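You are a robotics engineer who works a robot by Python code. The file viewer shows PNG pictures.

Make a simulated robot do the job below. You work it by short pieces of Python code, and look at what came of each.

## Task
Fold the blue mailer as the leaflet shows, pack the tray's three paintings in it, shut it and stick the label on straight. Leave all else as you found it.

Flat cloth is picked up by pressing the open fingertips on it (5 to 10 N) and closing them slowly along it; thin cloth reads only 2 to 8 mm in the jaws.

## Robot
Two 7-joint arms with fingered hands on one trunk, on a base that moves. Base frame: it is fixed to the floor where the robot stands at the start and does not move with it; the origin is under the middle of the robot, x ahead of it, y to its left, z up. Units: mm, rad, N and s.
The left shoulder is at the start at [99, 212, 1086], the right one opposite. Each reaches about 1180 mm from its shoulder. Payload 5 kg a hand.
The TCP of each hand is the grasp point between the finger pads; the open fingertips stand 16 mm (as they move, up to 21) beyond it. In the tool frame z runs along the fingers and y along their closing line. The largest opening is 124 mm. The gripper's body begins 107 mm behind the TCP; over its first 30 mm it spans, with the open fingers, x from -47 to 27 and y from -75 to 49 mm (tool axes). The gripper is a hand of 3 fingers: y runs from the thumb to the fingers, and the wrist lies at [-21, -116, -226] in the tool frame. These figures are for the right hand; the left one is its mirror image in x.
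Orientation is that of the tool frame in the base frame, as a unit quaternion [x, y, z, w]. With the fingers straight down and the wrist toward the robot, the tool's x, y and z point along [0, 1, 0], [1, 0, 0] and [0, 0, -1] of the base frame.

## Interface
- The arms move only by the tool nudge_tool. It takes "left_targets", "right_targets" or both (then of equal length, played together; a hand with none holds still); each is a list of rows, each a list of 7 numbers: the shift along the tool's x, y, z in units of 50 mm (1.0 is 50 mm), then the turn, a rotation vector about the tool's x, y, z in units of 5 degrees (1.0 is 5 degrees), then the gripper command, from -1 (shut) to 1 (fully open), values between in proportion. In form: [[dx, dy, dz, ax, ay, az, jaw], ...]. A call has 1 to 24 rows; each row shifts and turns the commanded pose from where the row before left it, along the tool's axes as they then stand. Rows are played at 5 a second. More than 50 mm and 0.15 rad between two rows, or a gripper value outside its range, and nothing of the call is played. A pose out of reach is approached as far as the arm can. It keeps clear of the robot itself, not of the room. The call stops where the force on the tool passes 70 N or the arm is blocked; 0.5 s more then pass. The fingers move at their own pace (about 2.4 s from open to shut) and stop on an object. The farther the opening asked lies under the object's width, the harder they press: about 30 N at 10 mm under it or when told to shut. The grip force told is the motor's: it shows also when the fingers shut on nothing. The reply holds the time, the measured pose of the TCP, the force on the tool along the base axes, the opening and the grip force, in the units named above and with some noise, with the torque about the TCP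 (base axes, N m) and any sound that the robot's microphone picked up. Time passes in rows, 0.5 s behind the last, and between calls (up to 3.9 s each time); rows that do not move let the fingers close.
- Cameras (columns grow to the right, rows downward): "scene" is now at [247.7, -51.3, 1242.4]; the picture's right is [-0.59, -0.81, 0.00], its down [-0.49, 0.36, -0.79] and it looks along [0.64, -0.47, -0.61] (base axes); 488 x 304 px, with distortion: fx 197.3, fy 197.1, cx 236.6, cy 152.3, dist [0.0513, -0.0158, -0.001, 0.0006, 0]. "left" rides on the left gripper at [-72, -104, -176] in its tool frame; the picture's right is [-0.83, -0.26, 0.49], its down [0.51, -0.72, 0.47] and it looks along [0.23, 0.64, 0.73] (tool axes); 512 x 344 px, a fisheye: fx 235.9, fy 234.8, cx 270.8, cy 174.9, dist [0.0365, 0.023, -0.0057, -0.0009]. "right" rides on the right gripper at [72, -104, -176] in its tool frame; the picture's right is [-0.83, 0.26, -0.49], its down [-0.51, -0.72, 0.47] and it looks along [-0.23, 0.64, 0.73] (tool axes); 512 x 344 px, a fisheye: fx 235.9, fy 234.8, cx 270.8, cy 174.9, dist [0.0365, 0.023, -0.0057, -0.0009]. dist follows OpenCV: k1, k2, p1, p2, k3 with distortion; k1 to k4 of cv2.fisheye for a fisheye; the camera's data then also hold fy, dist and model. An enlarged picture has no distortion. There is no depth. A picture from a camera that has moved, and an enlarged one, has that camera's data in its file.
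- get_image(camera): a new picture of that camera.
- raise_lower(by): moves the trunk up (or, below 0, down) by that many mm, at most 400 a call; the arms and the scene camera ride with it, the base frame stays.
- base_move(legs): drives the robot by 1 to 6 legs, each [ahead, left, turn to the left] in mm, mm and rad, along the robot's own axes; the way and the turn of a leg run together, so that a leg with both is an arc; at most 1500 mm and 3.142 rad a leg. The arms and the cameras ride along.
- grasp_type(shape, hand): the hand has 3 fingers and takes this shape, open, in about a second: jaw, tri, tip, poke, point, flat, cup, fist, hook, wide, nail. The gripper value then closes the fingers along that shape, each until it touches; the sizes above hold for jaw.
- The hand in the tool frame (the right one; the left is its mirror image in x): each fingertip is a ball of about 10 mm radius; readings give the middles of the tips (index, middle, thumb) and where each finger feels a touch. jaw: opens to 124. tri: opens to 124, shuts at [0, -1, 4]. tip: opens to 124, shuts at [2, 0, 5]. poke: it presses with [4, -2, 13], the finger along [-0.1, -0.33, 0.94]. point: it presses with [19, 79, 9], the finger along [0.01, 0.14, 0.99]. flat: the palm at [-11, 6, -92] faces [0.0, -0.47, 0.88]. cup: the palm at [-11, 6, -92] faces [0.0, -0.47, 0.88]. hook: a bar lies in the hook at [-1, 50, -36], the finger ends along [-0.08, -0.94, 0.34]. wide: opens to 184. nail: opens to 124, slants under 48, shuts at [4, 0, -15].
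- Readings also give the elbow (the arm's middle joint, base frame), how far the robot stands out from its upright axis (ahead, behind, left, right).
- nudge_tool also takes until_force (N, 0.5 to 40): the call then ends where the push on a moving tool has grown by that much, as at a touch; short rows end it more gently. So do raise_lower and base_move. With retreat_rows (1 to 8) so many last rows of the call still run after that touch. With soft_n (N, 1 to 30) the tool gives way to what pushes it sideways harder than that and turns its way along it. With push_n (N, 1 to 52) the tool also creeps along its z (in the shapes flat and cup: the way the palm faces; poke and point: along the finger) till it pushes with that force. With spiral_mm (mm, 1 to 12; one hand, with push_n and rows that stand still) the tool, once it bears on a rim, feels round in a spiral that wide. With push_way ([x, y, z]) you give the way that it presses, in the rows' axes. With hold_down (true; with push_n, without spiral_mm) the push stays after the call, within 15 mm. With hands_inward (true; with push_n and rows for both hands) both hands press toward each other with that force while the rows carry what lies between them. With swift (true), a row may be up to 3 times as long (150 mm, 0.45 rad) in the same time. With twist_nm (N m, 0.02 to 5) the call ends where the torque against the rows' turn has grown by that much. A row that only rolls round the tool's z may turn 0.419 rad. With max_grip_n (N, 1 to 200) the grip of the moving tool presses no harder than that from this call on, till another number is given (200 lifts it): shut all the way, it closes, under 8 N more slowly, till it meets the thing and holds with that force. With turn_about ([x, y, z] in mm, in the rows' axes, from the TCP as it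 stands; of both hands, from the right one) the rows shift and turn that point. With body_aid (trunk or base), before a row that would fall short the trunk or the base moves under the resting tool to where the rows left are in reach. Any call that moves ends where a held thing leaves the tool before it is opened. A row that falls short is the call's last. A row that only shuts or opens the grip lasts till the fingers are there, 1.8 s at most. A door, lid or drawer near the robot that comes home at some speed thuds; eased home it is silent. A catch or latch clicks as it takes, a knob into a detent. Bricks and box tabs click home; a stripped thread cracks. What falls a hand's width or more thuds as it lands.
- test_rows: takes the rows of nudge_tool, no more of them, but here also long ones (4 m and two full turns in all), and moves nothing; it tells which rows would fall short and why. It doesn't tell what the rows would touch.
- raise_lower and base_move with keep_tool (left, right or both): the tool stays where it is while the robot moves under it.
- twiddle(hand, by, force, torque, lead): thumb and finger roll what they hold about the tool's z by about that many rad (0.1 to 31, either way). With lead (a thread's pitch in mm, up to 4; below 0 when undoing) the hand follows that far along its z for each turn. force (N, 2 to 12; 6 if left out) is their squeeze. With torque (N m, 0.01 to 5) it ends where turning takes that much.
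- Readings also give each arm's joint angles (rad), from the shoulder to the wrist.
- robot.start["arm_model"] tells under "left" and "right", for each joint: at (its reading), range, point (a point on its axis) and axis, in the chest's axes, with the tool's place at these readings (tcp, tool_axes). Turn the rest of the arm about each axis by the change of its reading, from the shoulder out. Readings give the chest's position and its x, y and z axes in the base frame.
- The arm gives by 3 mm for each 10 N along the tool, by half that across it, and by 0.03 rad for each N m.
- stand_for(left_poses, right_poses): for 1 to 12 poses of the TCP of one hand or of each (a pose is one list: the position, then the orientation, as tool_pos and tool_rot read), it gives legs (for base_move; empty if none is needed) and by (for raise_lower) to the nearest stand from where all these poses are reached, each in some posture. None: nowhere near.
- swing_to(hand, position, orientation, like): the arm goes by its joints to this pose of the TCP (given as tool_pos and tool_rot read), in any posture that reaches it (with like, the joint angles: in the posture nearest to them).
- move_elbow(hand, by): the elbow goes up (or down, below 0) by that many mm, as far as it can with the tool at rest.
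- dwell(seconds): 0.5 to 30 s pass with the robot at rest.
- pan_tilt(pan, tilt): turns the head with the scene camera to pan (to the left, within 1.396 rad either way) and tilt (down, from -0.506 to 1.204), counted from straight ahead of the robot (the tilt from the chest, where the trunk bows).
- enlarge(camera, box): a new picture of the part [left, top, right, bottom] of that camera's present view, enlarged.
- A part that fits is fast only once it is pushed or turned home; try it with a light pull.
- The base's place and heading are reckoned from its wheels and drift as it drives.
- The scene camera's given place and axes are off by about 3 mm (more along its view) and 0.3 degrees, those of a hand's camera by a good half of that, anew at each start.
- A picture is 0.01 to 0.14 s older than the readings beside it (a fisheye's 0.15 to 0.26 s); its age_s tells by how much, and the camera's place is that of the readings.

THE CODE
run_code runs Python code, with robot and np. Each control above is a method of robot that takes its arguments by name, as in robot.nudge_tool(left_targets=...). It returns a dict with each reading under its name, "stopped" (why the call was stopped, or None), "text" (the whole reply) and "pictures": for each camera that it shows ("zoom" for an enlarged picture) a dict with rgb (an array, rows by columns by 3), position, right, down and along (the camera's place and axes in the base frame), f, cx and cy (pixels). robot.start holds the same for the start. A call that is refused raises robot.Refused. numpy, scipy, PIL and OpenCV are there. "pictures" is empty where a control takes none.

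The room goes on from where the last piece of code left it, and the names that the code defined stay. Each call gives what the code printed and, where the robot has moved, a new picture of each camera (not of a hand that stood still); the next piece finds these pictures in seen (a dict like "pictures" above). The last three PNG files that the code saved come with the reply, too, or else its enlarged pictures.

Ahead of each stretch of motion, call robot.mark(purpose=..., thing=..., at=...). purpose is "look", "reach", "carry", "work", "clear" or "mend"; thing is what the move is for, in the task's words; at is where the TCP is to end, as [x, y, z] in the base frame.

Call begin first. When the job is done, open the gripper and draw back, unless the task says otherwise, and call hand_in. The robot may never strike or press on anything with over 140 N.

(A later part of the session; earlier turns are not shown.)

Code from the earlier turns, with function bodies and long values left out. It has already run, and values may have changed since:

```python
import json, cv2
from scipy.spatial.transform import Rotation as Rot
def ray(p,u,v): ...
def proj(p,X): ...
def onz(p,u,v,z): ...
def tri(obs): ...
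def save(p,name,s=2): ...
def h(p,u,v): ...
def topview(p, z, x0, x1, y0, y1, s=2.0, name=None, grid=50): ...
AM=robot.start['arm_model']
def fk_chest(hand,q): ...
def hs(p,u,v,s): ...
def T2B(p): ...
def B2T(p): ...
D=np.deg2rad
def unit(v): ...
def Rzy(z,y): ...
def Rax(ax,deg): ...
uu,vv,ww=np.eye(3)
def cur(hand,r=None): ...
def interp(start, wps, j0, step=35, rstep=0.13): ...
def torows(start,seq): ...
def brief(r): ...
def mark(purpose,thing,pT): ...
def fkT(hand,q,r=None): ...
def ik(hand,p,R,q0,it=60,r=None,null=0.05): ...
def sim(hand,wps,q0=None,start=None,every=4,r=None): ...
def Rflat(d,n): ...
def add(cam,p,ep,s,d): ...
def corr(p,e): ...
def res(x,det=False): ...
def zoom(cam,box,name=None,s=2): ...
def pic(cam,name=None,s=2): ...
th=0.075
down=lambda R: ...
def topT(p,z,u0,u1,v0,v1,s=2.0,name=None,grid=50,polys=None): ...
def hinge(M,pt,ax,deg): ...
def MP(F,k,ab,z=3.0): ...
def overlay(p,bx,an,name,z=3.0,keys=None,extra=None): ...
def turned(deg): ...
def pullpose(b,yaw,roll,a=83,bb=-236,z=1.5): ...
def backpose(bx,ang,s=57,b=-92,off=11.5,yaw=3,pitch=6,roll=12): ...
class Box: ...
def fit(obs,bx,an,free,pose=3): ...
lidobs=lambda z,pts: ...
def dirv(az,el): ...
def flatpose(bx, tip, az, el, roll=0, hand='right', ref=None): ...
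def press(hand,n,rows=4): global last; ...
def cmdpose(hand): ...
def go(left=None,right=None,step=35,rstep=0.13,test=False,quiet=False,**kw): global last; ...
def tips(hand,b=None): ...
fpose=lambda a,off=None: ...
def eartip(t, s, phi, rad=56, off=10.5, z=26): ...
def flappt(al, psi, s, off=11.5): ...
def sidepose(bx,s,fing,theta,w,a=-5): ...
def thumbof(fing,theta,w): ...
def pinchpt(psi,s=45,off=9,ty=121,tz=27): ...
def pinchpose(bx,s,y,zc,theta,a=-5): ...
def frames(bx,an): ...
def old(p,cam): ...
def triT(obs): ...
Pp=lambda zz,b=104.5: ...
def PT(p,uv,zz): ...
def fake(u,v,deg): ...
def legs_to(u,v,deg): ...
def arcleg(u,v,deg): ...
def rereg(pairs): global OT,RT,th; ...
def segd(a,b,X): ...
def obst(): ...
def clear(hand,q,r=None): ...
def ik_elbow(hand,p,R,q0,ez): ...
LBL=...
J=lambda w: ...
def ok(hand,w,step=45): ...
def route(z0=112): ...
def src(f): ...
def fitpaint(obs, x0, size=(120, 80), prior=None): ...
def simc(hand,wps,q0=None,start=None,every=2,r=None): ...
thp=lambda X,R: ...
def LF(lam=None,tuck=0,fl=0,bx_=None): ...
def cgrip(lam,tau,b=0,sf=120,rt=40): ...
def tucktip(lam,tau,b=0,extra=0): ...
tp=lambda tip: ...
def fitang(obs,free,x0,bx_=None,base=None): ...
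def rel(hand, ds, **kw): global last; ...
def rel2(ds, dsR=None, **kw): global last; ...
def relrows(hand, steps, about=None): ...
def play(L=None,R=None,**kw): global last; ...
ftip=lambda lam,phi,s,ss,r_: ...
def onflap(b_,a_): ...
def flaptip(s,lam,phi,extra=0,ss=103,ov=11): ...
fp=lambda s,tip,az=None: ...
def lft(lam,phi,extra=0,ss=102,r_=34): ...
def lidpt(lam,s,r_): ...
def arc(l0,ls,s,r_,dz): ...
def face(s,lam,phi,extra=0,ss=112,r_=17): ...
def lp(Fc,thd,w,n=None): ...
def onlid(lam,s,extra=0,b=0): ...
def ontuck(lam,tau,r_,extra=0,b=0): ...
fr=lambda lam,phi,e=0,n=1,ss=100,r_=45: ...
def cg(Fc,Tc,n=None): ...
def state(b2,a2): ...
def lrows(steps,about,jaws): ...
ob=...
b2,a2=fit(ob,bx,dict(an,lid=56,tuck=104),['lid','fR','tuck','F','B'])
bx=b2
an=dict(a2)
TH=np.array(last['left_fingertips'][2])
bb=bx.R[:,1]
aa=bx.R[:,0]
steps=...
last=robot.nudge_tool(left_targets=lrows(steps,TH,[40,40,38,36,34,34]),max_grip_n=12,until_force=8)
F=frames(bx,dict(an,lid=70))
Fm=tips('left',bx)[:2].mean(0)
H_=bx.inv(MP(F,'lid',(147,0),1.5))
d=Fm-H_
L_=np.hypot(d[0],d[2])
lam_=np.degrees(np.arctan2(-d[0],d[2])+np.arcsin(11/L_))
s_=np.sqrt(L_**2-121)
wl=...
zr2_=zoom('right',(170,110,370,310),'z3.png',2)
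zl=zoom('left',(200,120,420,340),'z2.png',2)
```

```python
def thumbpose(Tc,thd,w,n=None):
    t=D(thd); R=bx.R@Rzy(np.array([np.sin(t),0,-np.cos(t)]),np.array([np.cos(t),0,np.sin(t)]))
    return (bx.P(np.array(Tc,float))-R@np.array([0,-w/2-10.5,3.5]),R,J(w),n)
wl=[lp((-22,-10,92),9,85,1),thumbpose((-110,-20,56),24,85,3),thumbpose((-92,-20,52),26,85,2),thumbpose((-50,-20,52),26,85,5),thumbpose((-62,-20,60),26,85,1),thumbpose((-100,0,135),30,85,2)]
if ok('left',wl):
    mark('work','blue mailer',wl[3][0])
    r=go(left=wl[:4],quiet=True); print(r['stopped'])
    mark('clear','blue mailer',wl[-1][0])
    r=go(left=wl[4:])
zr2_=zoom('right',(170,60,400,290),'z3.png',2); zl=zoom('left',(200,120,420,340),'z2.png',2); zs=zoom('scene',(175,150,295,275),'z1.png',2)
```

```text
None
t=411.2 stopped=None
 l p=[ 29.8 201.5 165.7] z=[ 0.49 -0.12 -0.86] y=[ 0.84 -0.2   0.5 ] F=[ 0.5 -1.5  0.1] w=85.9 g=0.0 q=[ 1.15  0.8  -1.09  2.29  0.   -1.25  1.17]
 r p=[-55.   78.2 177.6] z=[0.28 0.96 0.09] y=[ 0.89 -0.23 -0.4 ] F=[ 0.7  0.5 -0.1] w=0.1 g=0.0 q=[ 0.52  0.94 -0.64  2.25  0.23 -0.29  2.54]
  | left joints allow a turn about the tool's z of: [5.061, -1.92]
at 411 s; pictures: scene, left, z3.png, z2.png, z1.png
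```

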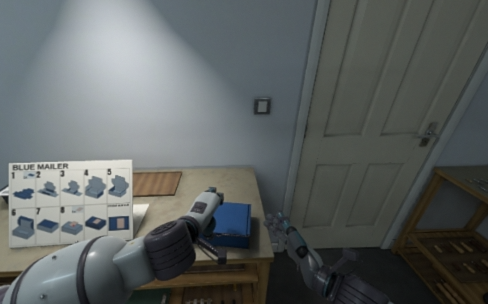

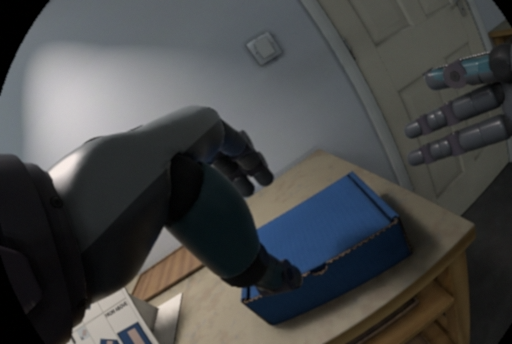

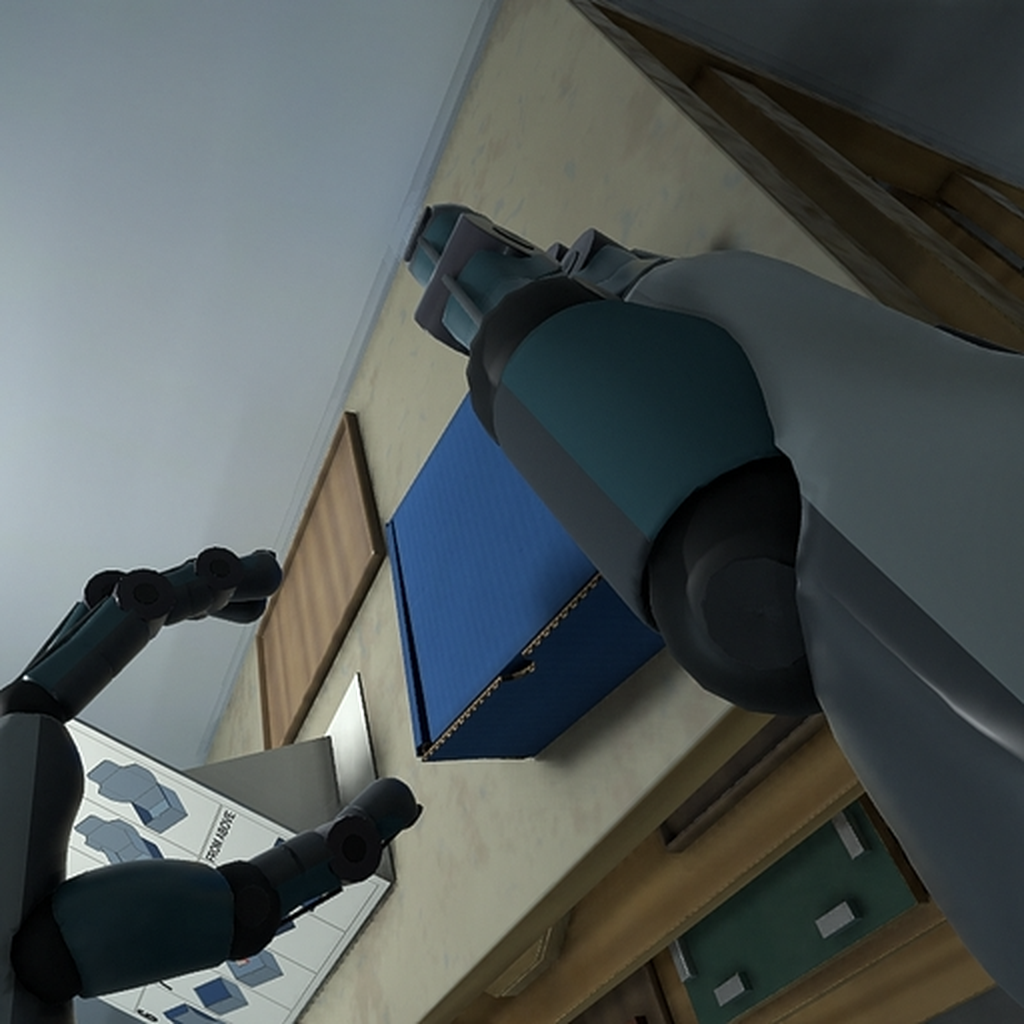

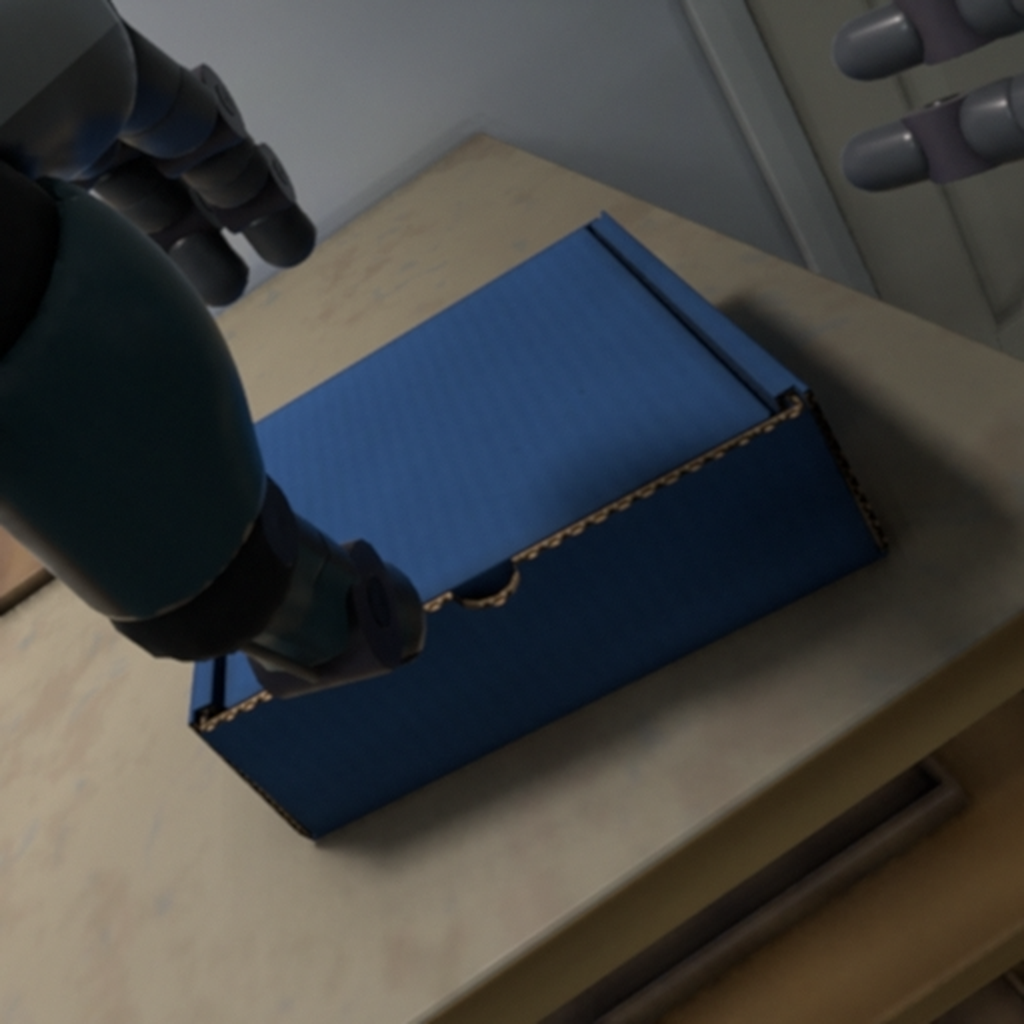

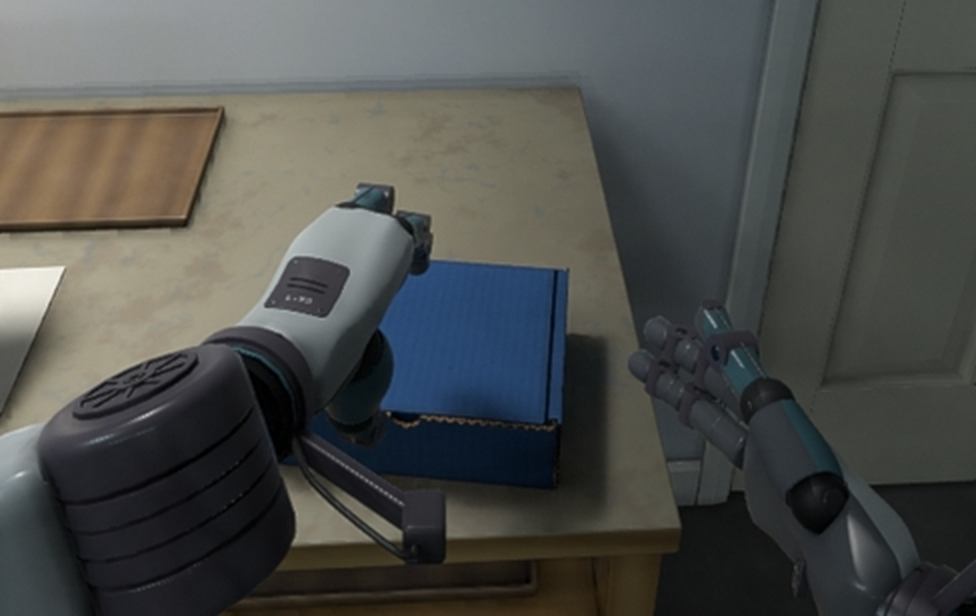

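```python
ob=[(zl,(203,730),'F',(-146.6,105.5),0),(zl,(803,405),'F',(-146.6,-105.5),0),(zl,(316,839),'base',(-78,107),0),(zl,(886,549),'base',(-78,-107),0),(zl,(604,211),'B',(147,-105.5),0),
(zr2_,(424,760),'F',(-146.6,105.5),0),(zr2_,(533,757),'base',(-78,107),0),(zr2_,(387,522),'B',(147,105.5),0),(zs,(555,488),'base',(-78,-107),0),(zs,(556,427),'F',(-146.6,-105.5),0),(zs,(568,269),'B',(147,-105.5),0)]
b2,a2=fit(ob,Box(125,182,-8),dict(an,lid=88,tuck=90,fL=90,fR=90),['F','B']); bx=b2; an=dict(a2); an['lid']=181-an['B']
def palmup(P,yaw,pitch):
    z=dirv(yaw,-pitch); return (np.array(P,float),Rzy(z,-ww))
print(LBL if 'LBL' in globals() else '')
for st in ((-560,760,0),(-560,700,10),(-520,650,15),(-600,850,0),(-500,560,20)):
    rf=fake(*st); print(st); q=np.array([0.6,0.5,-0.3,1.8,2.2,0,2.0])
    for yaw in (0,):
      for P,pt in (((150,1103,90),5),((303,1103,73.5),5),((60,1090,150),10)):
        q,ep,er,pts_=ik('left',*palmup(P,yaw,pt),q,r=rf); print('  ',np.round(q,2),'%.1f %.2f'%(ep,er),np.round(pts_[3]),np.round(pts_[5]))
for st in ((-640,170,-3),(-620,100,-8),(-650,250,-15),(-600,300,-25)):
    rf=fake(*st); print(st); q=np.array([0.6,0.5,-0.3,1.8,2.2,0,2.0])
    for yaw,pt in ((0,10),(0,25),(-15,25)):
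        q,ep,er,pts_=ik('left',*palmup(bx.P((-50,-20,115)),bx.deg+yaw,pt),q,r=rf); print('  ',np.round(q,2),'%.1f %.2f'%(ep,er),np.round(pts_[3]),np.round(pts_[5]))
```

```text
box 126.6 180.5 -8.69 [] {'F': 86.8, 'B': 93.0} res [ 0.  0.  4. -3.  4. -1. -0.  3. -6.  4. -4. -4. -0. -4.  1. -0. -1.  3. -1.  3. -5.  2.]
[(array([ 296.3, 1141.9,   73.3]), array([0.4, 0.4])), (array([ 295.9, 1064.5,   73.7]), array([0.9, 0.9])), (array([ 410.4, 1065.1,   73.6]), array([0.7, 0.7])), (array([ 410.7, 1142.6,   73.5]), array([0.6, 0.6]))]
(-560, 760, 0)
   [ 2.31  0.98 -2.57  2.17  2.86  0.88  2.04] 132.1 0.42 [-227. 1360.  537.] [ -67. 1061.  252.]
   [ 2.32  0.67 -2.57  1.81  2.86  0.64  2.29] 190.5 0.48 [-129. 1256.  576.] [  88. 1026.  265.]
   [ 2.46  1.21 -2.57  2.49  2.86  1.04  1.76] 175.3 0.63 [-324. 1414.  531.] [-175. 1049.  330.]
(-560, 700, 10)
   [ 2.35  0.77 -2.57  2.05  2.86  0.72  2.17] 154.1 0.40 [-259. 1293.  577.] [ -55. 1045.  272.]
   [ 2.31  0.45 -2.57  1.65  2.86  0.47  2.49] 195.5 0.37 [-157. 1182.  592.] [ 103. 1007.  279.]
   [ 2.56  1.   -2.57  2.4   2.86  0.86  1.87] 227.2 0.68 [-365. 1347.  600.] [-168. 1027.  365.]
(-520, 650, 15)
   [ 2.36  0.79 -2.57  2.04  2.86  0.64  2.14] 143.0 0.34 [-279. 1272.  576.] [ -45. 1048.  274.]
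   [ 2.3   0.46 -2.57  1.65  2.86  0.42  2.48] 162.9 0.29 [-161. 1169.  584.] [ 113. 1019.  270.]
   [ 2.59  1.05 -2.57  2.4   2.86  0.78  1.78] 233.1 0.69 [-405. 1320.  594.] [-160. 1024.  374.]
(-600, 850, 0)
   [ 2.3   0.7  -2.57  2.13  2.86  0.96  2.23] 151.0 0.50 [-174. 1355.  566.] [ -83. 1060.  249.]
   [ 2.31  0.45 -2.57  1.75  2.86  0.68  2.4 ] 213.3 0.57 [-119. 1255.  588.] [  66. 1019.  261.]
   [ 2.49  0.8  -2.57  2.46  2.86  1.1   2.15] 211.1 0.70 [-227. 1394.  616.] [-189. 1047.  343.]
(-500, 560, 20)
   [ 2.36  0.81 -2.57  1.92  2.86  0.44  2.15] 126.3 0.25 [-325. 1206.  573.] [ -34. 1051.  277.]
   [ 2.23  0.5  -2.57  1.5   2.86  0.26  2.47] 88.7 0.14 [-195. 1125.  553.] [ 113. 1049.  244.]
   [ 2.68  1.12 -2.57  2.33  2.86  0.61  1.64] 277.2 0.77 [-482. 1242.  595.] [-156. 1007.  407.]
(-640, 170, -3)
   [ 0.5  -0.31 -0.22  2.09  2.83  1.49 -0.05] 0.0 0.00 [-495.  222.   22.] [-129.  178.  268.]
   [ 0.65 -0.36 -0.17  2.01  2.79  1.81 -0.09] 0.0 0.00 [-434.  197.   47.] [-83. 171. 315.]
   [ 0.65 -0.4  -0.04  2.04  2.86  1.83 -0.43] 13.5 0.03 [-433.  184.   53.] [-76. 215. 313.]
(-620, 100, -8)
   [ 0.45 -0.4   0.07  2.24  2.86  1.49 -0.31] 7.3 0.03 [-497.  111.   31.] [-128.  179.  268.]
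   [ 0.61 -0.36  0.06  2.17  2.8   1.85 -0.27] 0.0 0.00 [-425.  119.   39.] [-83. 171. 315.]
   [ 0.65 -0.4   0.2   2.18  2.86  1.9  -0.62] 18.4 0.05 [-412.  104.   50.] [-76. 217. 315.]
(-650, 250, -15)
   [ 0.53 -0.27 -0.16  2.08  2.75  1.5   0.09] 0.0 0.00 [-479.  285.   19.] [-129.  178.  268.]
   [ 0.67 -0.34 -0.09  2.02  2.73  1.81  0.02] 0.0 0.00 [-427.  244.   46.] [-83. 171. 315.]
   [ 0.67 -0.38  0.03  2.05  2.84  1.82 -0.32] 0.0 0.00 [-432.  230.   52.] [-77. 211. 315.]
(-600, 300, -25)
   [ 0.45 -0.23 -0.17  2.2   2.66  1.55  0.22] 0.0 0.00 [-449.  338.    7.] [-129.  178.  268.]
   [ 0.6  -0.32 -0.07  2.15  2.66  1.85  0.09] 0.0 0.00 [-406.  277.   32.] [-83. 171. 315.]
   [ 0.59 -0.36  0.04  2.19  2.79  1.85 -0.23] 0.0 0.00 [-416.  267.   36.] [-77. 211. 315.]
at 411 s; pictures: none, as the robot has not moved
```

```python
rgL=np.array(AM['left']['range'])
def margin(q,hd='left'):
    rg=np.array(AM[hd]['range']); return np.min(np.minimum(q-rg[:,0],rg[:,1]-q))
def best(hd,P,R,rf,n=14,seed=0):
    rs=np.random.RandomState(seed); out=[]
    for i in range(n):
        q0=np.array([rs.uniform(.3,1.6),rs.uniform(.3,1.1),rs.uniform(-1.3,0),1.9,rs.uniform(-2,2.2),rs.choice([-1,1]),rs.uniform(-2.4,2.4)])
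        q,ep,er,pp=ik(hd,np.array(P,float),R,q0,r=rf,it=50)
        if ep<1 and er<.01: out.append((margin(q,hd),q,pp[3]))
    out.sort(key=lambda x:-x[0]); return out
for st,P,yaw,pt in (((-560,760,0),(303,1103,73.5),0,5),((-560,760,0),(303,1103,73.5),-15,5),((-640,170,-3),bx.P((-50,-20,115)),bx.deg,20),((-640,170,-3),bx.P((-50,-20,115)),bx.deg-15,20)):
    print(st,yaw)
    for m_,q,el in best('left',*palmup(P,yaw,pt),fake(*st))[:6]: print('  %.2f'%m_,np.round(q,2),np.round(el))
```

```text
(-560, 760, 0) 0
  0.79 [ 1.54  0.99 -1.56  1.72  0.46 -0.79 -1.91] [-233. 1352.  349.]
  0.79 [ 1.31  0.96 -1.24  1.72  0.46 -0.86 -2.08] [-256. 1346.  295.]
  0.79 [ 1.21  0.94 -1.11  1.72  0.46 -0.88 -2.16] [-266. 1341.  271.]
  0.79 [ 1.16  0.92 -1.04  1.72  0.46 -0.9  -2.2 ] [-271. 1336.  257.]
  0.75 [ 1.73  0.97 -1.82  1.72  0.44 -0.74 -1.76] [-214. 1349.  392.]
  0.18 [ 1.35  0.97 -1.3   1.72 -2.68  0.84  1.09] [-252. 1348.  304.]
(-560, 760, 0) -15
  0.73 [ 1.58  1.05 -1.61  1.68  0.68 -0.52 -2.27] [-252. 1370.  367.]
  0.69 [ 1.53  1.05 -1.54  1.68  0.7  -0.54 -2.32] [-257. 1370.  356.]
  0.68 [ 1.78  1.03 -1.89  1.68  0.61 -0.46 -2.08] [-233. 1366.  408.]
  0.59 [ 1.84  1.02 -1.97  1.68  0.57 -0.44 -2.01] [-226. 1363.  422.]
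  0.59 [ 1.85  1.02 -1.98  1.68  0.57 -0.43 -2.01] [-226. 1363.  422.]
  0.47 [ 1.13  0.98 -0.99  1.68 -2.39  0.7   0.52] [-292. 1354.  267.]
(-640, 170, -3) -8.685869666458116
  0.47 [ 1.87  0.59 -1.85  2.05 -2.39  1.26  1.57] [-146.  597.  422.]
  0.47 [ 1.88  0.59 -1.86  2.05 -2.39  1.25  1.57] [-145.  596.  423.]
  0.47 [ 1.95  0.57 -1.94  2.05 -2.37  1.21  1.62] [-139.  588.  450.]
  0.47 [ 1.82  0.61 -1.79  2.05  0.73 -1.29 -1.61] [-151.  601.  402.]
  0.47 [ 1.62  0.62 -1.57  2.05  0.67 -1.4  -1.75] [-172.  609.  333.]
  0.47 [ 1.56  0.62 -1.49  2.05  0.65 -1.44 -1.79] [-180.  609.  310.]
(-640, 170, -3) -23.685869666458117
  0.44 [ 1.59  0.72 -1.52  2.07 -2.42  1.24  1.09] [-198.  647.  329.]
  0.44 [ 1.69  0.71 -1.64  2.07 -2.4   1.18  1.15] [-187.  646.  362.]
  0.44 [ 1.74  0.71 -1.7   2.07 -2.39  1.15  1.19] [-181.  645.  379.]
  0.44 [ 1.75  0.71 -1.71  2.07 -2.39  1.15  1.2 ] [-180.  644.  383.]
  0.44 [ 1.86  0.69 -1.84  2.07 -2.37  1.08  1.27] [-169.  637.  421.]
  0.44 [ 1.89  0.69 -1.88  2.07  0.77 -1.06 -1.85] [-166.  635.  431.]
at 411 s; pictures: none, as the robot has not moved
```

```python
print('start stand',B2T((0,0,0)),np.degrees(th))
mark('look','label',cur('left')[0])
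last=robot.pan_tilt(pan=0.6,tilt=0.5)
p=pic('scene','s.png',2)
```

```text
start stand [-556.294  680.952 -819.8  ] 3.9407811807513977
at 413 s; pictures: scene, s.png
```

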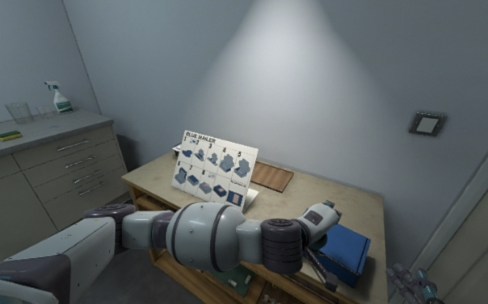

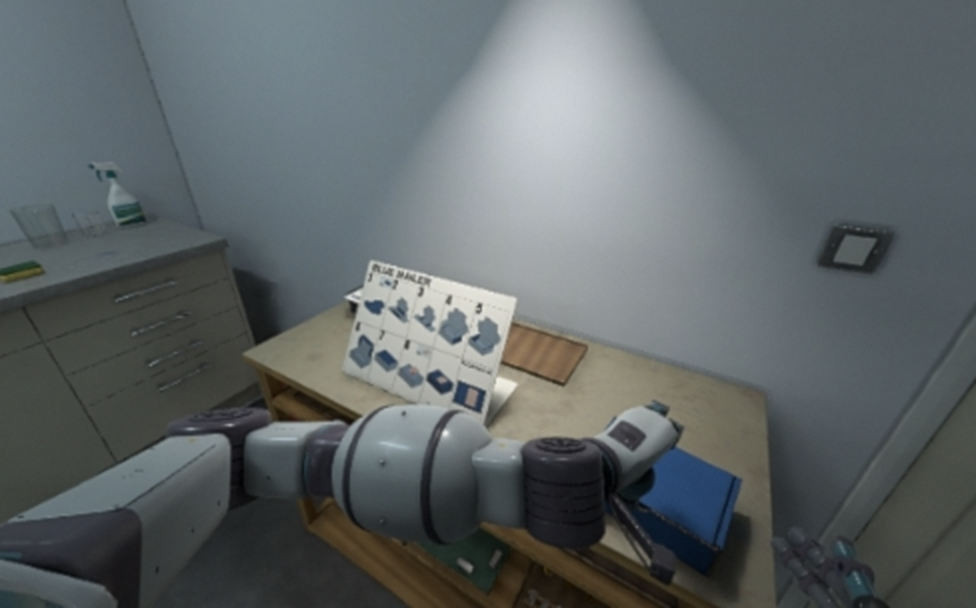

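```python
print('table end',PT(p,(243,357),0),'counter',PT(p,(229,240),80),PT(p,(0,305),80),'leaflet left',PT(p,(341,371),0),PT(p,(370,260),266))
pc,Rc=cur('left'); Pend,Rend=palmup((0,480,160),-3,8)
ax=unit(Rc@np.array([-21*-1,116,226.])); 
def flip(R0,R1,f):
    a0=R0@unit(np.array([-21.,116,226])); Rh=Rax(a0,180)@R0
    dR=Rot.from_matrix(R1@Rh.T).as_rotvec()
    return Rot.from_rotvec(dR*f).as_matrix()@Rax(a0,180*f)@R0
fs=[0.15,0.33,0.5,0.67,0.84,1.0]
wl=[(pc+(Pend-pc)*f+np.array([-45*np.sin(np.pi*f),0,45*np.sin(np.pi*f)]),flip(Rc,Rend,f),J(85-35*f)) for f in fs]
tr=tips('right',bx)[1]; print(tr)
Pr=flatpose(bx,(-130,-130,200),40,-22,10)
wr=[flatpose(bx,(-95,-150,160),30,-20,60)+(None,8),Pr+(None,8)]
simc('left',wl,every=4); simc('right',wr,every=4)
go(left=wl,right=wr,rstep=0.145,test=True)
print(np.round(Pr[0]))
```

```text
table end [  -4.466 1223.678    0.   ] counter [ 410.254 1953.497   80.   ] [-267.021 1939.485   80.   ] leaflet left [ 90.293 946.291   0.   ] [237.164 941.572 266.   ]
[ -54.3 -161.9  109.7]
3 [  5. 244. 185.] q [ 1.25  0.93 -1.19  2.39  0.04 -1.22  0.82] err 0.0 (array([193., 337.]), array([-307.,  730.,  274.]))
7 [-19. 294. 202.] q [ 1.37  1.06 -1.31  2.48  0.12 -1.16  0.34] err 0.0 (array([220., 344.]), array([-328.,  769.,  331.]))
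11 [-30. 341. 208.] q [ 1.46  1.18 -1.4   2.51  0.21 -1.1  -0.16] err 2.8 (array([228., 332.]), array([-358.,  798.,  370.]))
15 [-29. 388. 200.] q [ 1.51  1.27 -1.47  2.51  0.31 -1.04 -0.71] err 0.0 (array([227., 307.]), array([-390.,  818.,  395.]))
19 [-17. 435. 183.] q [ 1.51  1.34 -1.51  2.46  0.39 -1.03 -1.28] err 0.0 (array([226., 267.]), array([-417.,  830.,  408.]))
23 [ -0. 480. 160.] q [ 1.5   1.38 -1.53  2.39  0.42 -1.05 -1.8 ] err 0.0 (array([237., 229.]), array([-433.,  836.,  413.]))
3 [-87.  80. 173.] q [ 0.76  1.12 -0.84  2.31  0.49 -0.38  2.11] err 0.0 (array([187., 568.]), array([-506., -467.,  259.]))
7 [-119.   81.  169.] q [ 1.03  1.19 -1.04  2.4   0.67 -0.58  1.73] err 0.0 (array([210., 571.]), array([-474., -482.,  312.]))
11 [-132.   56.  167.] q [ 1.23  1.21 -1.14  2.43  0.83 -0.76  1.27] err 0.0 (array([232., 579.]), array([-454., -487.,  347.]))
15 [-145.   31.  166.] q [ 1.35  1.18 -1.2   2.49  0.83 -0.99  0.91] err 0.0 (array([251., 582.]), array([-431., -482.,  358.]))
24 rows: every row is in reach
[-145.   31.  166.]
at 413 s; pictures: scene
```

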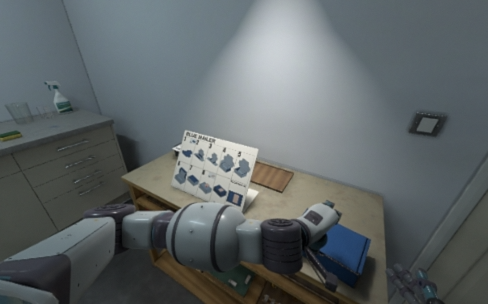

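```python
Pend,Rend=palmup((15,480,155),-3,8)
wl=[(pc+(Pend-pc)*f+np.array([0,0,30*np.sin(np.pi*f)]),flip(Rc,Rend,f),J(85-35*f)) for f in fs]
Pr=flatpose(bx,(-95,-140,185),40,-22,10)
wr=[flatpose(bx,(-90,-150,155),30,-20,60)+(None,9),Pr+(None,9)]
if ok('left',wl,step=35) and ok('right',wr):
    mark('reach','label',Pend)
    r=go(left=wl,right=wr,rstep=0.145)
    print(tips('left'),tips('right'))
print(arcleg(-600,740,0))
```

```text
t=418.0 stopped=None
 l p=[ 15.4 477.5 154.9] z=[ 0.99 -0.05 -0.14] y=[-0.14  0.01 -0.99] F=[-0.2 -0.3 -0.3] w=51.0 g=0.0 q=[ 1.84  1.34 -1.88  2.35  0.42 -1.02 -1.73]
 r p=[-111.8   14.8  152.3] z=[ 0.02  0.19 -0.98] y=[0.89 0.45 0.1 ] F=[ 0.4  0.1 -0.4] w=0.1 g=0.1 q=[ 1.59  1.2  -1.45  2.4   0.86 -0.86  0.91]
  | left joints allow a turn about the tool's z of: [1.92, -0.873]
  | right joints allow a turn about the tool's z of: [1.92, -3.84]
[[ 15.8 484.9 119.2]
 [ 15.  462.  119. ]
 [ 23.8 477.3 189.6]] [[-13.3  75.5 196.6]
 [ 11.3  54.9 186.6]
 [-74.5  79.4 224.1]]
[24.147711077959293, 572.0533969258585, 0.04877960670474167]
at 418 s; pictures: scene, right, left
```

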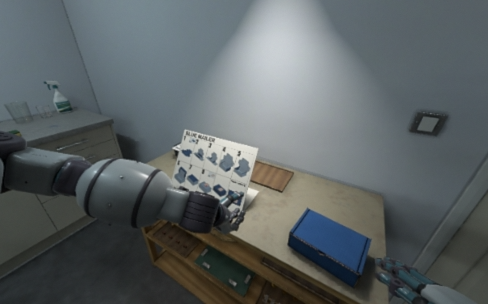

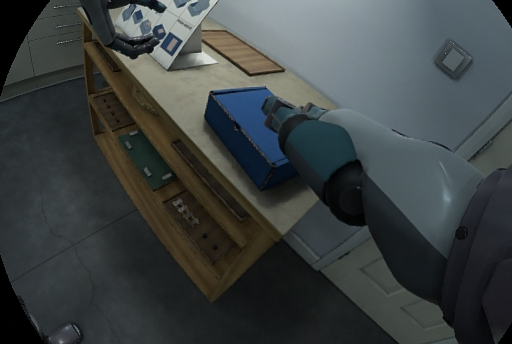

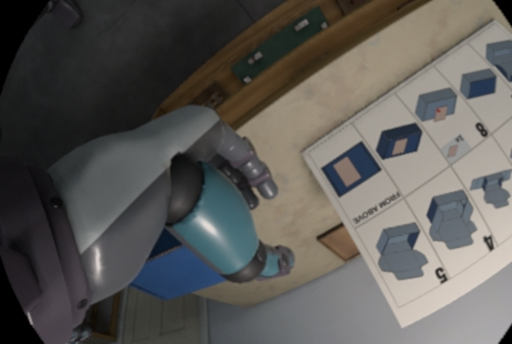

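```python
zl=zoom('left',(315,130,390,205),'z1.png',2)
zl8=zoom('left',(365,75,475,185),'z2.png',2)
mark('reach','label',(40,1080,155))
last=robot.base_move(legs=[arcleg(-600,740,0)]); brief(last)
last=robot.pan_tilt(pan=0.45,tilt=0.5)
zs=zoom('scene',(170,130,310,230),'z3.png',2)
```

```text
t=423.3 stopped=None
 l p=[  41.2 1079.7  154.8] z=[ 0.99 -0.01 -0.14] y=[-0.14  0.   -0.99] F=[ 0.8 -0.6 -0.4] w=51.0 g=0.1 q=[ 1.84  1.34 -1.88  2.35  0.42 -1.02 -1.73]
 r p=[-68.1 614.3 151.2] z=[ 0.01  0.19 -0.98] y=[0.87 0.48 0.1 ] F=[ 0.2  0.3 -0.4] w=0.1 g=0.0 q=[ 1.59  1.2  -1.45  2.4   0.86 -0.87  0.91]
at 424 s; pictures: scene, right, left, z1.png, z2.png, z3.png
```

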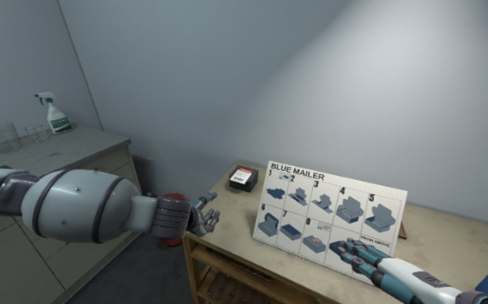

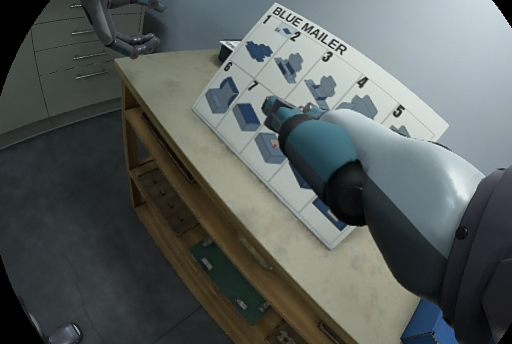

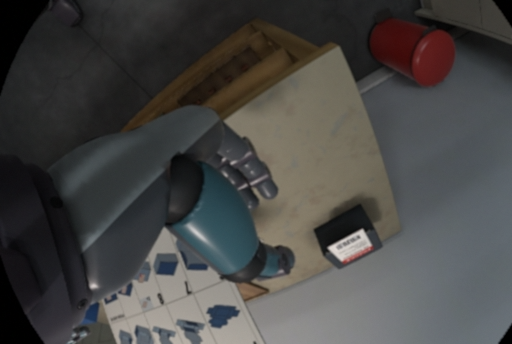

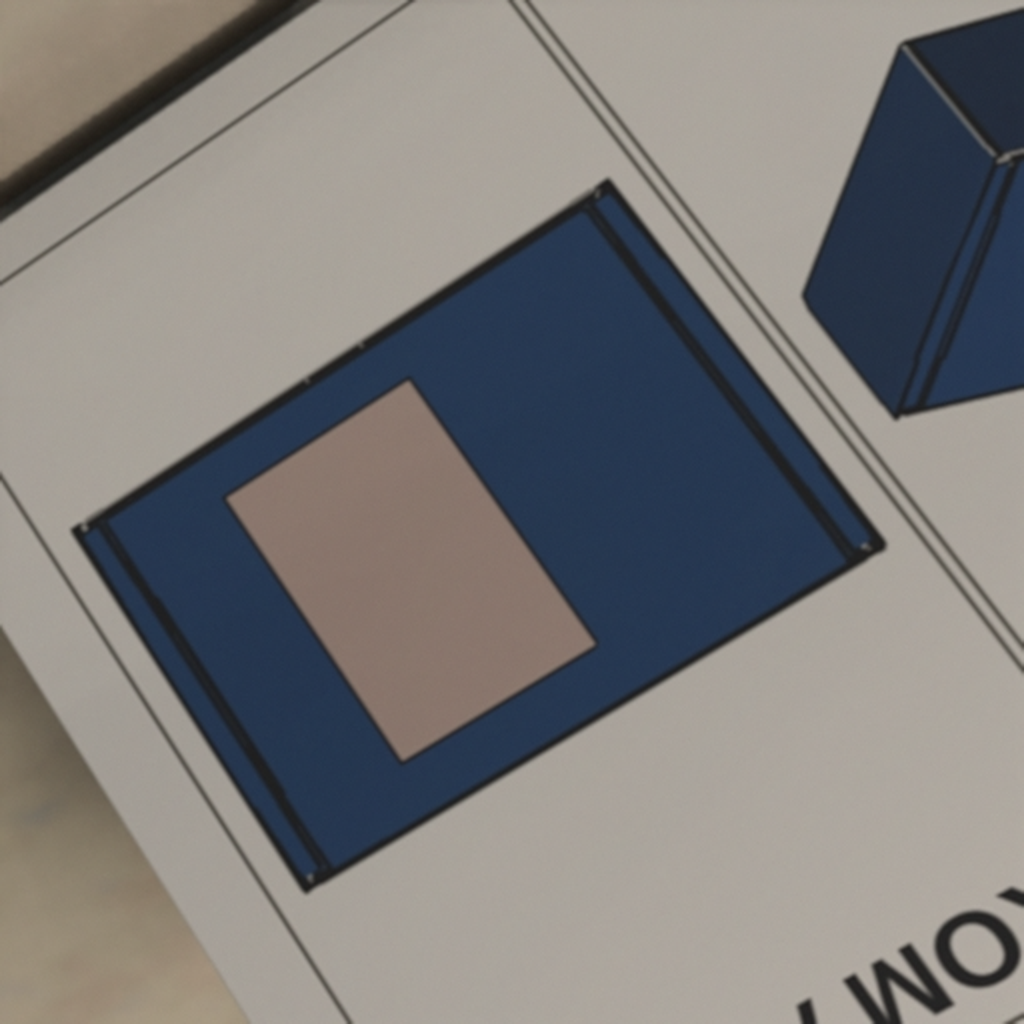

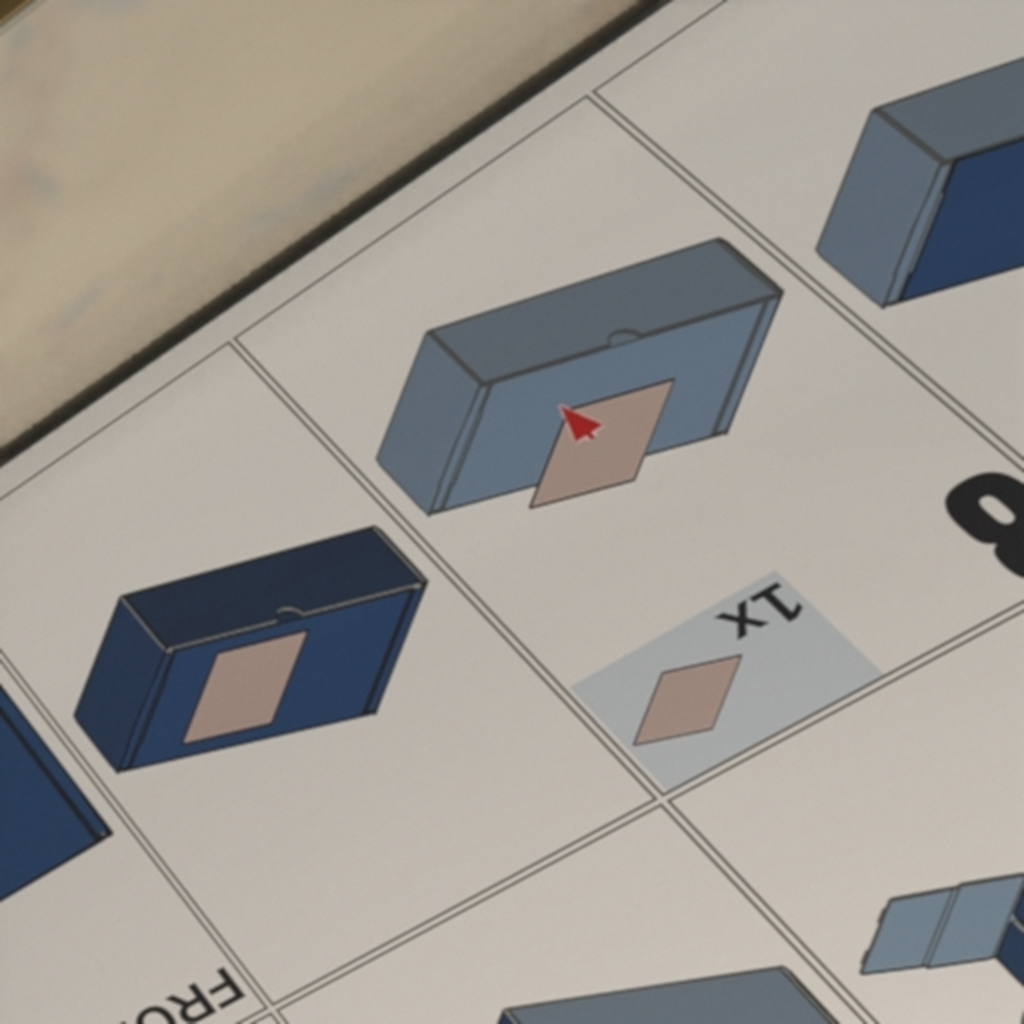

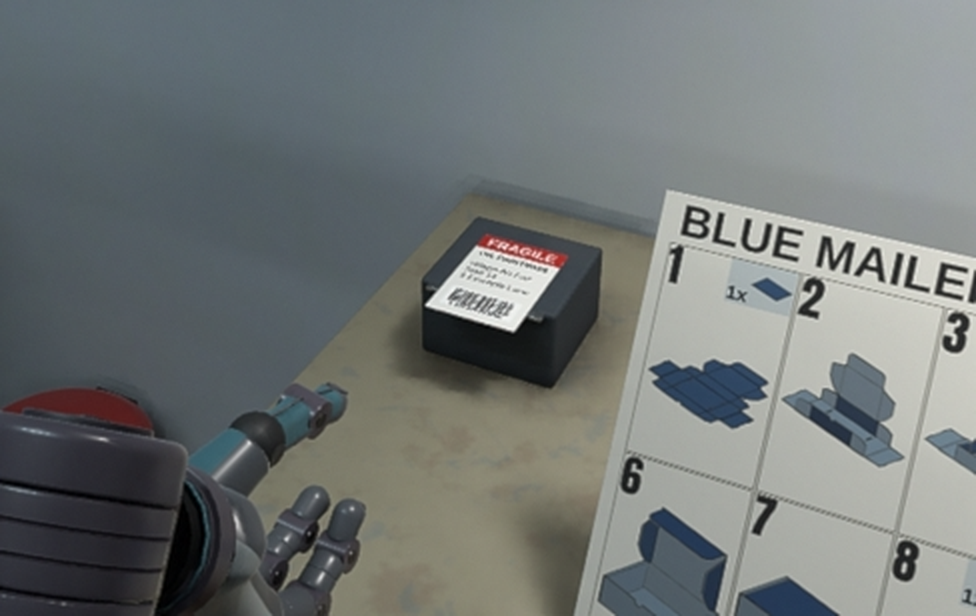

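```python
Hm_=cv2.getPerspectiveTransform(np.float32([(74,529),(608,178),(886,546),(305,892)]),np.float32([(-78.2,-110.5),(-78.2,110.5),(78.2,110.5),(78.2,-110.5)]))
LT_=cv2.perspectiveTransform(np.float32([[(225,498),(409,378),(597,644),(403,763)]]),Hm_)[0]; print(np.round(LT_,1),LT_.mean(0))
zs=zoom('scene',(222,160,264,194),'z1.png',2)
zl=zoom('left',(305,195,395,280),'z2.png',2)
```

```text
[[-56.8 -58.5]
 [-57.   17.8]
 [ 56.9  18.2]
 [ 57.4 -57.8]] [  0.134 -20.085]
at 424 s; pictures: z1.png, z2.png
```

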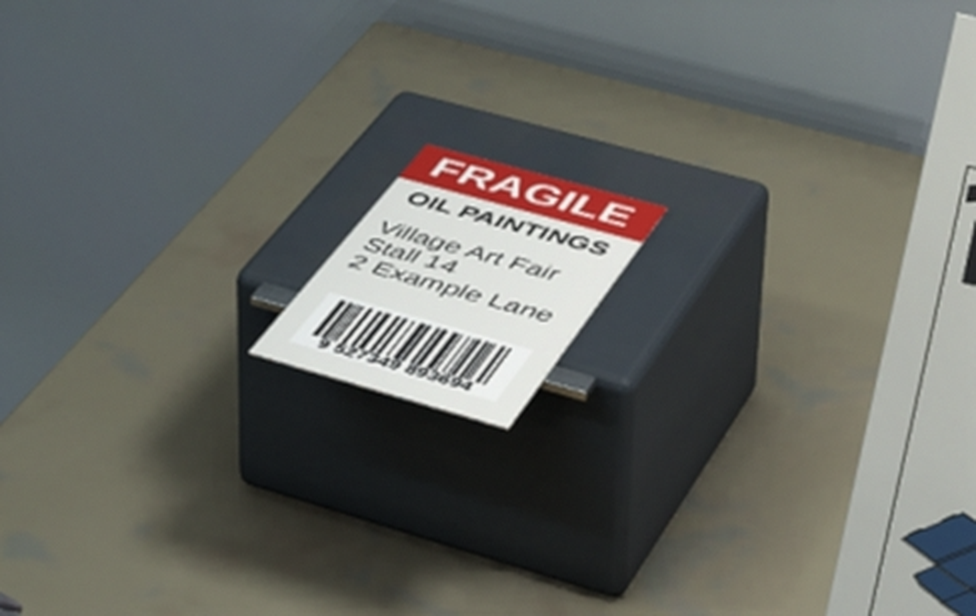

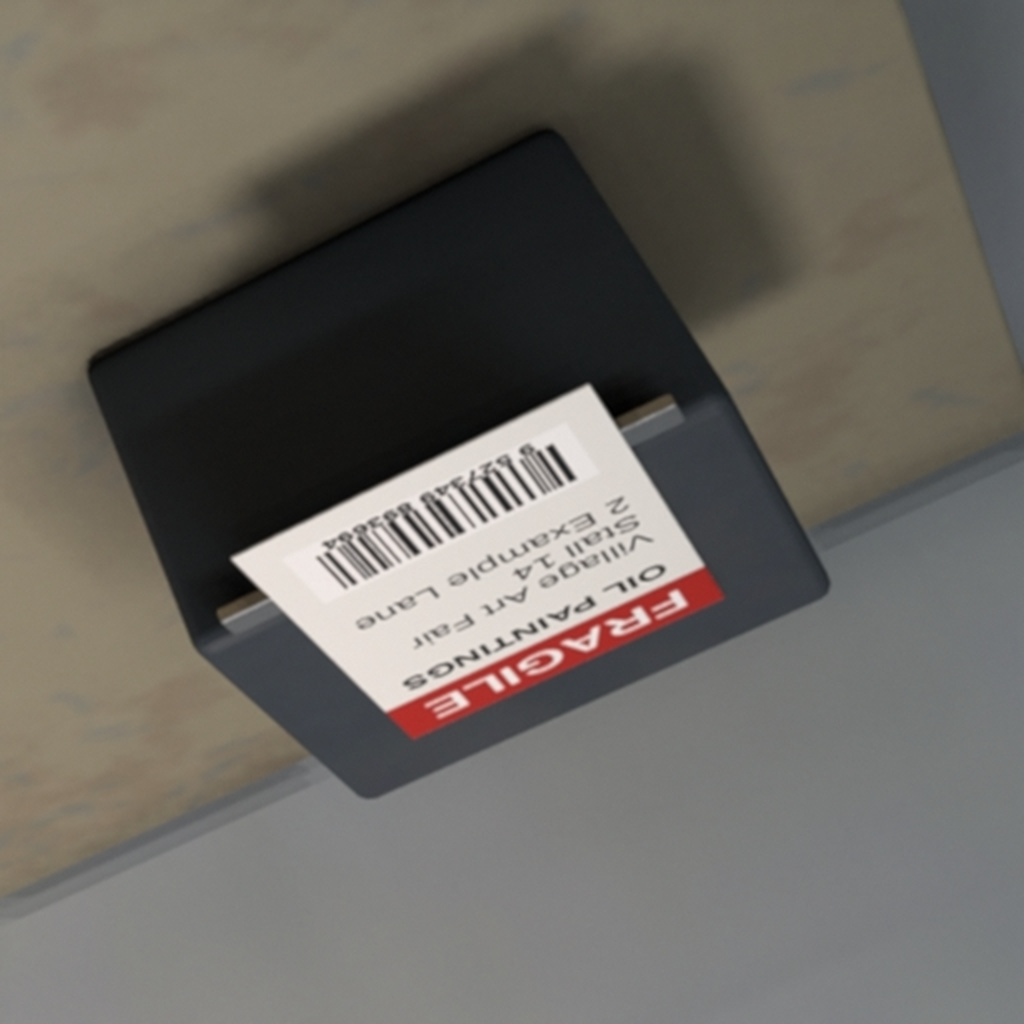

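```python
LC={}
for nm,a_,b_ in [('NL',(248,353),(590,383)),('NR',(509,430),(230,557)),('FR',(668,207),(414,740)),('FL',(427,143),(724,597)),('barL',(250,297),(676,404)),('barR',(586,391),(220,622))]:
    X,e=triT([(zs,a_),(zl,b_)]); LC[nm]=X; print(nm,X,e,np.round(PT(zs,a_,73.5),1),np.round(PT(zl,b_,73.5),1))
```

```text
NL [ 296.1 1145.4   74.8] [0.2 0.2] [ 297.4 1146.    73.5] [ 299.1 1145.4   73.5]
NR [ 295.5 1068.7   74.6] [0.1 0.1] [ 296.7 1069.1   73.5] [ 297.9 1068.3   73.5]
FR [ 408.6 1068.2   76. ] [0.4 0.4] [ 411.5 1069.1   73.5] [ 415.8 1067.2   73.5]
FL [ 409.6 1144.2   75.7] [0.2 0.2] [ 412.4 1145.4   73.5] [ 415.6 1144.2   73.5]
barL [ 319.8 1156.9   74.4] [0.2 0.2] [ 320.6 1157.3   73.5] [ 322.1 1157.    73.5]
barR [ 319.4 1056.7   74.4] [0.2 0.2] [ 320.9 1057.3   73.5] [ 320.9 1056.3   73.5]
at 424 s; pictures: none, as the robot has not moved
```

```python
wl=[palmup((170,1104,105),0,7)+(J(42),),palmup((245,1109,79),0,6)+(J(36),),palmup((272,1109,75.5),0,6)+(J(34),2)]
if ok('left',wl+[palmup((304,1109,75),0,6)]):
    mark('reach','label',(303.5,1109,75))
    r=go(left=wl)
print(tips('left'))
zs=zoom('scene',(205,155,265,205),'z1.png',2)
zl=zoom('left',(200,130,400,330),'z2.png',2)
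zr_=zoom('right',(150,10,270,100),'z3.png',2)
```

```text
t=426.8 stopped=None
 l p=[ 272.3 1108.9   76.9] z=[ 0.99 -0.   -0.11] y=[-0.11  0.   -0.99] F=[ 0.4 -0.2  0.5] w=35.0 g=0.0 q=[ 1.8   1.   -1.88  1.7   0.5  -0.7  -1.79]
 r p=[-67.7 614.  151. ] z=[ 0.01  0.19 -0.98] y=[0.87 0.48 0.1 ] F=[0.9 0.2 0.9] w=0.1 g=0.0 q=[ 1.59  1.2  -1.45  2.4   0.86 -0.87  0.91]
  | left joints allow a turn about the tool's z of: [2.618, -5.934]
[[ 274.5 1116.9   50.6]
 [ 273.6 1094.3   49.2]
 [ 278.1 1108.4  101.6]]
at 427 s; pictures: scene, left, z1.png, z2.png, z3.png
```

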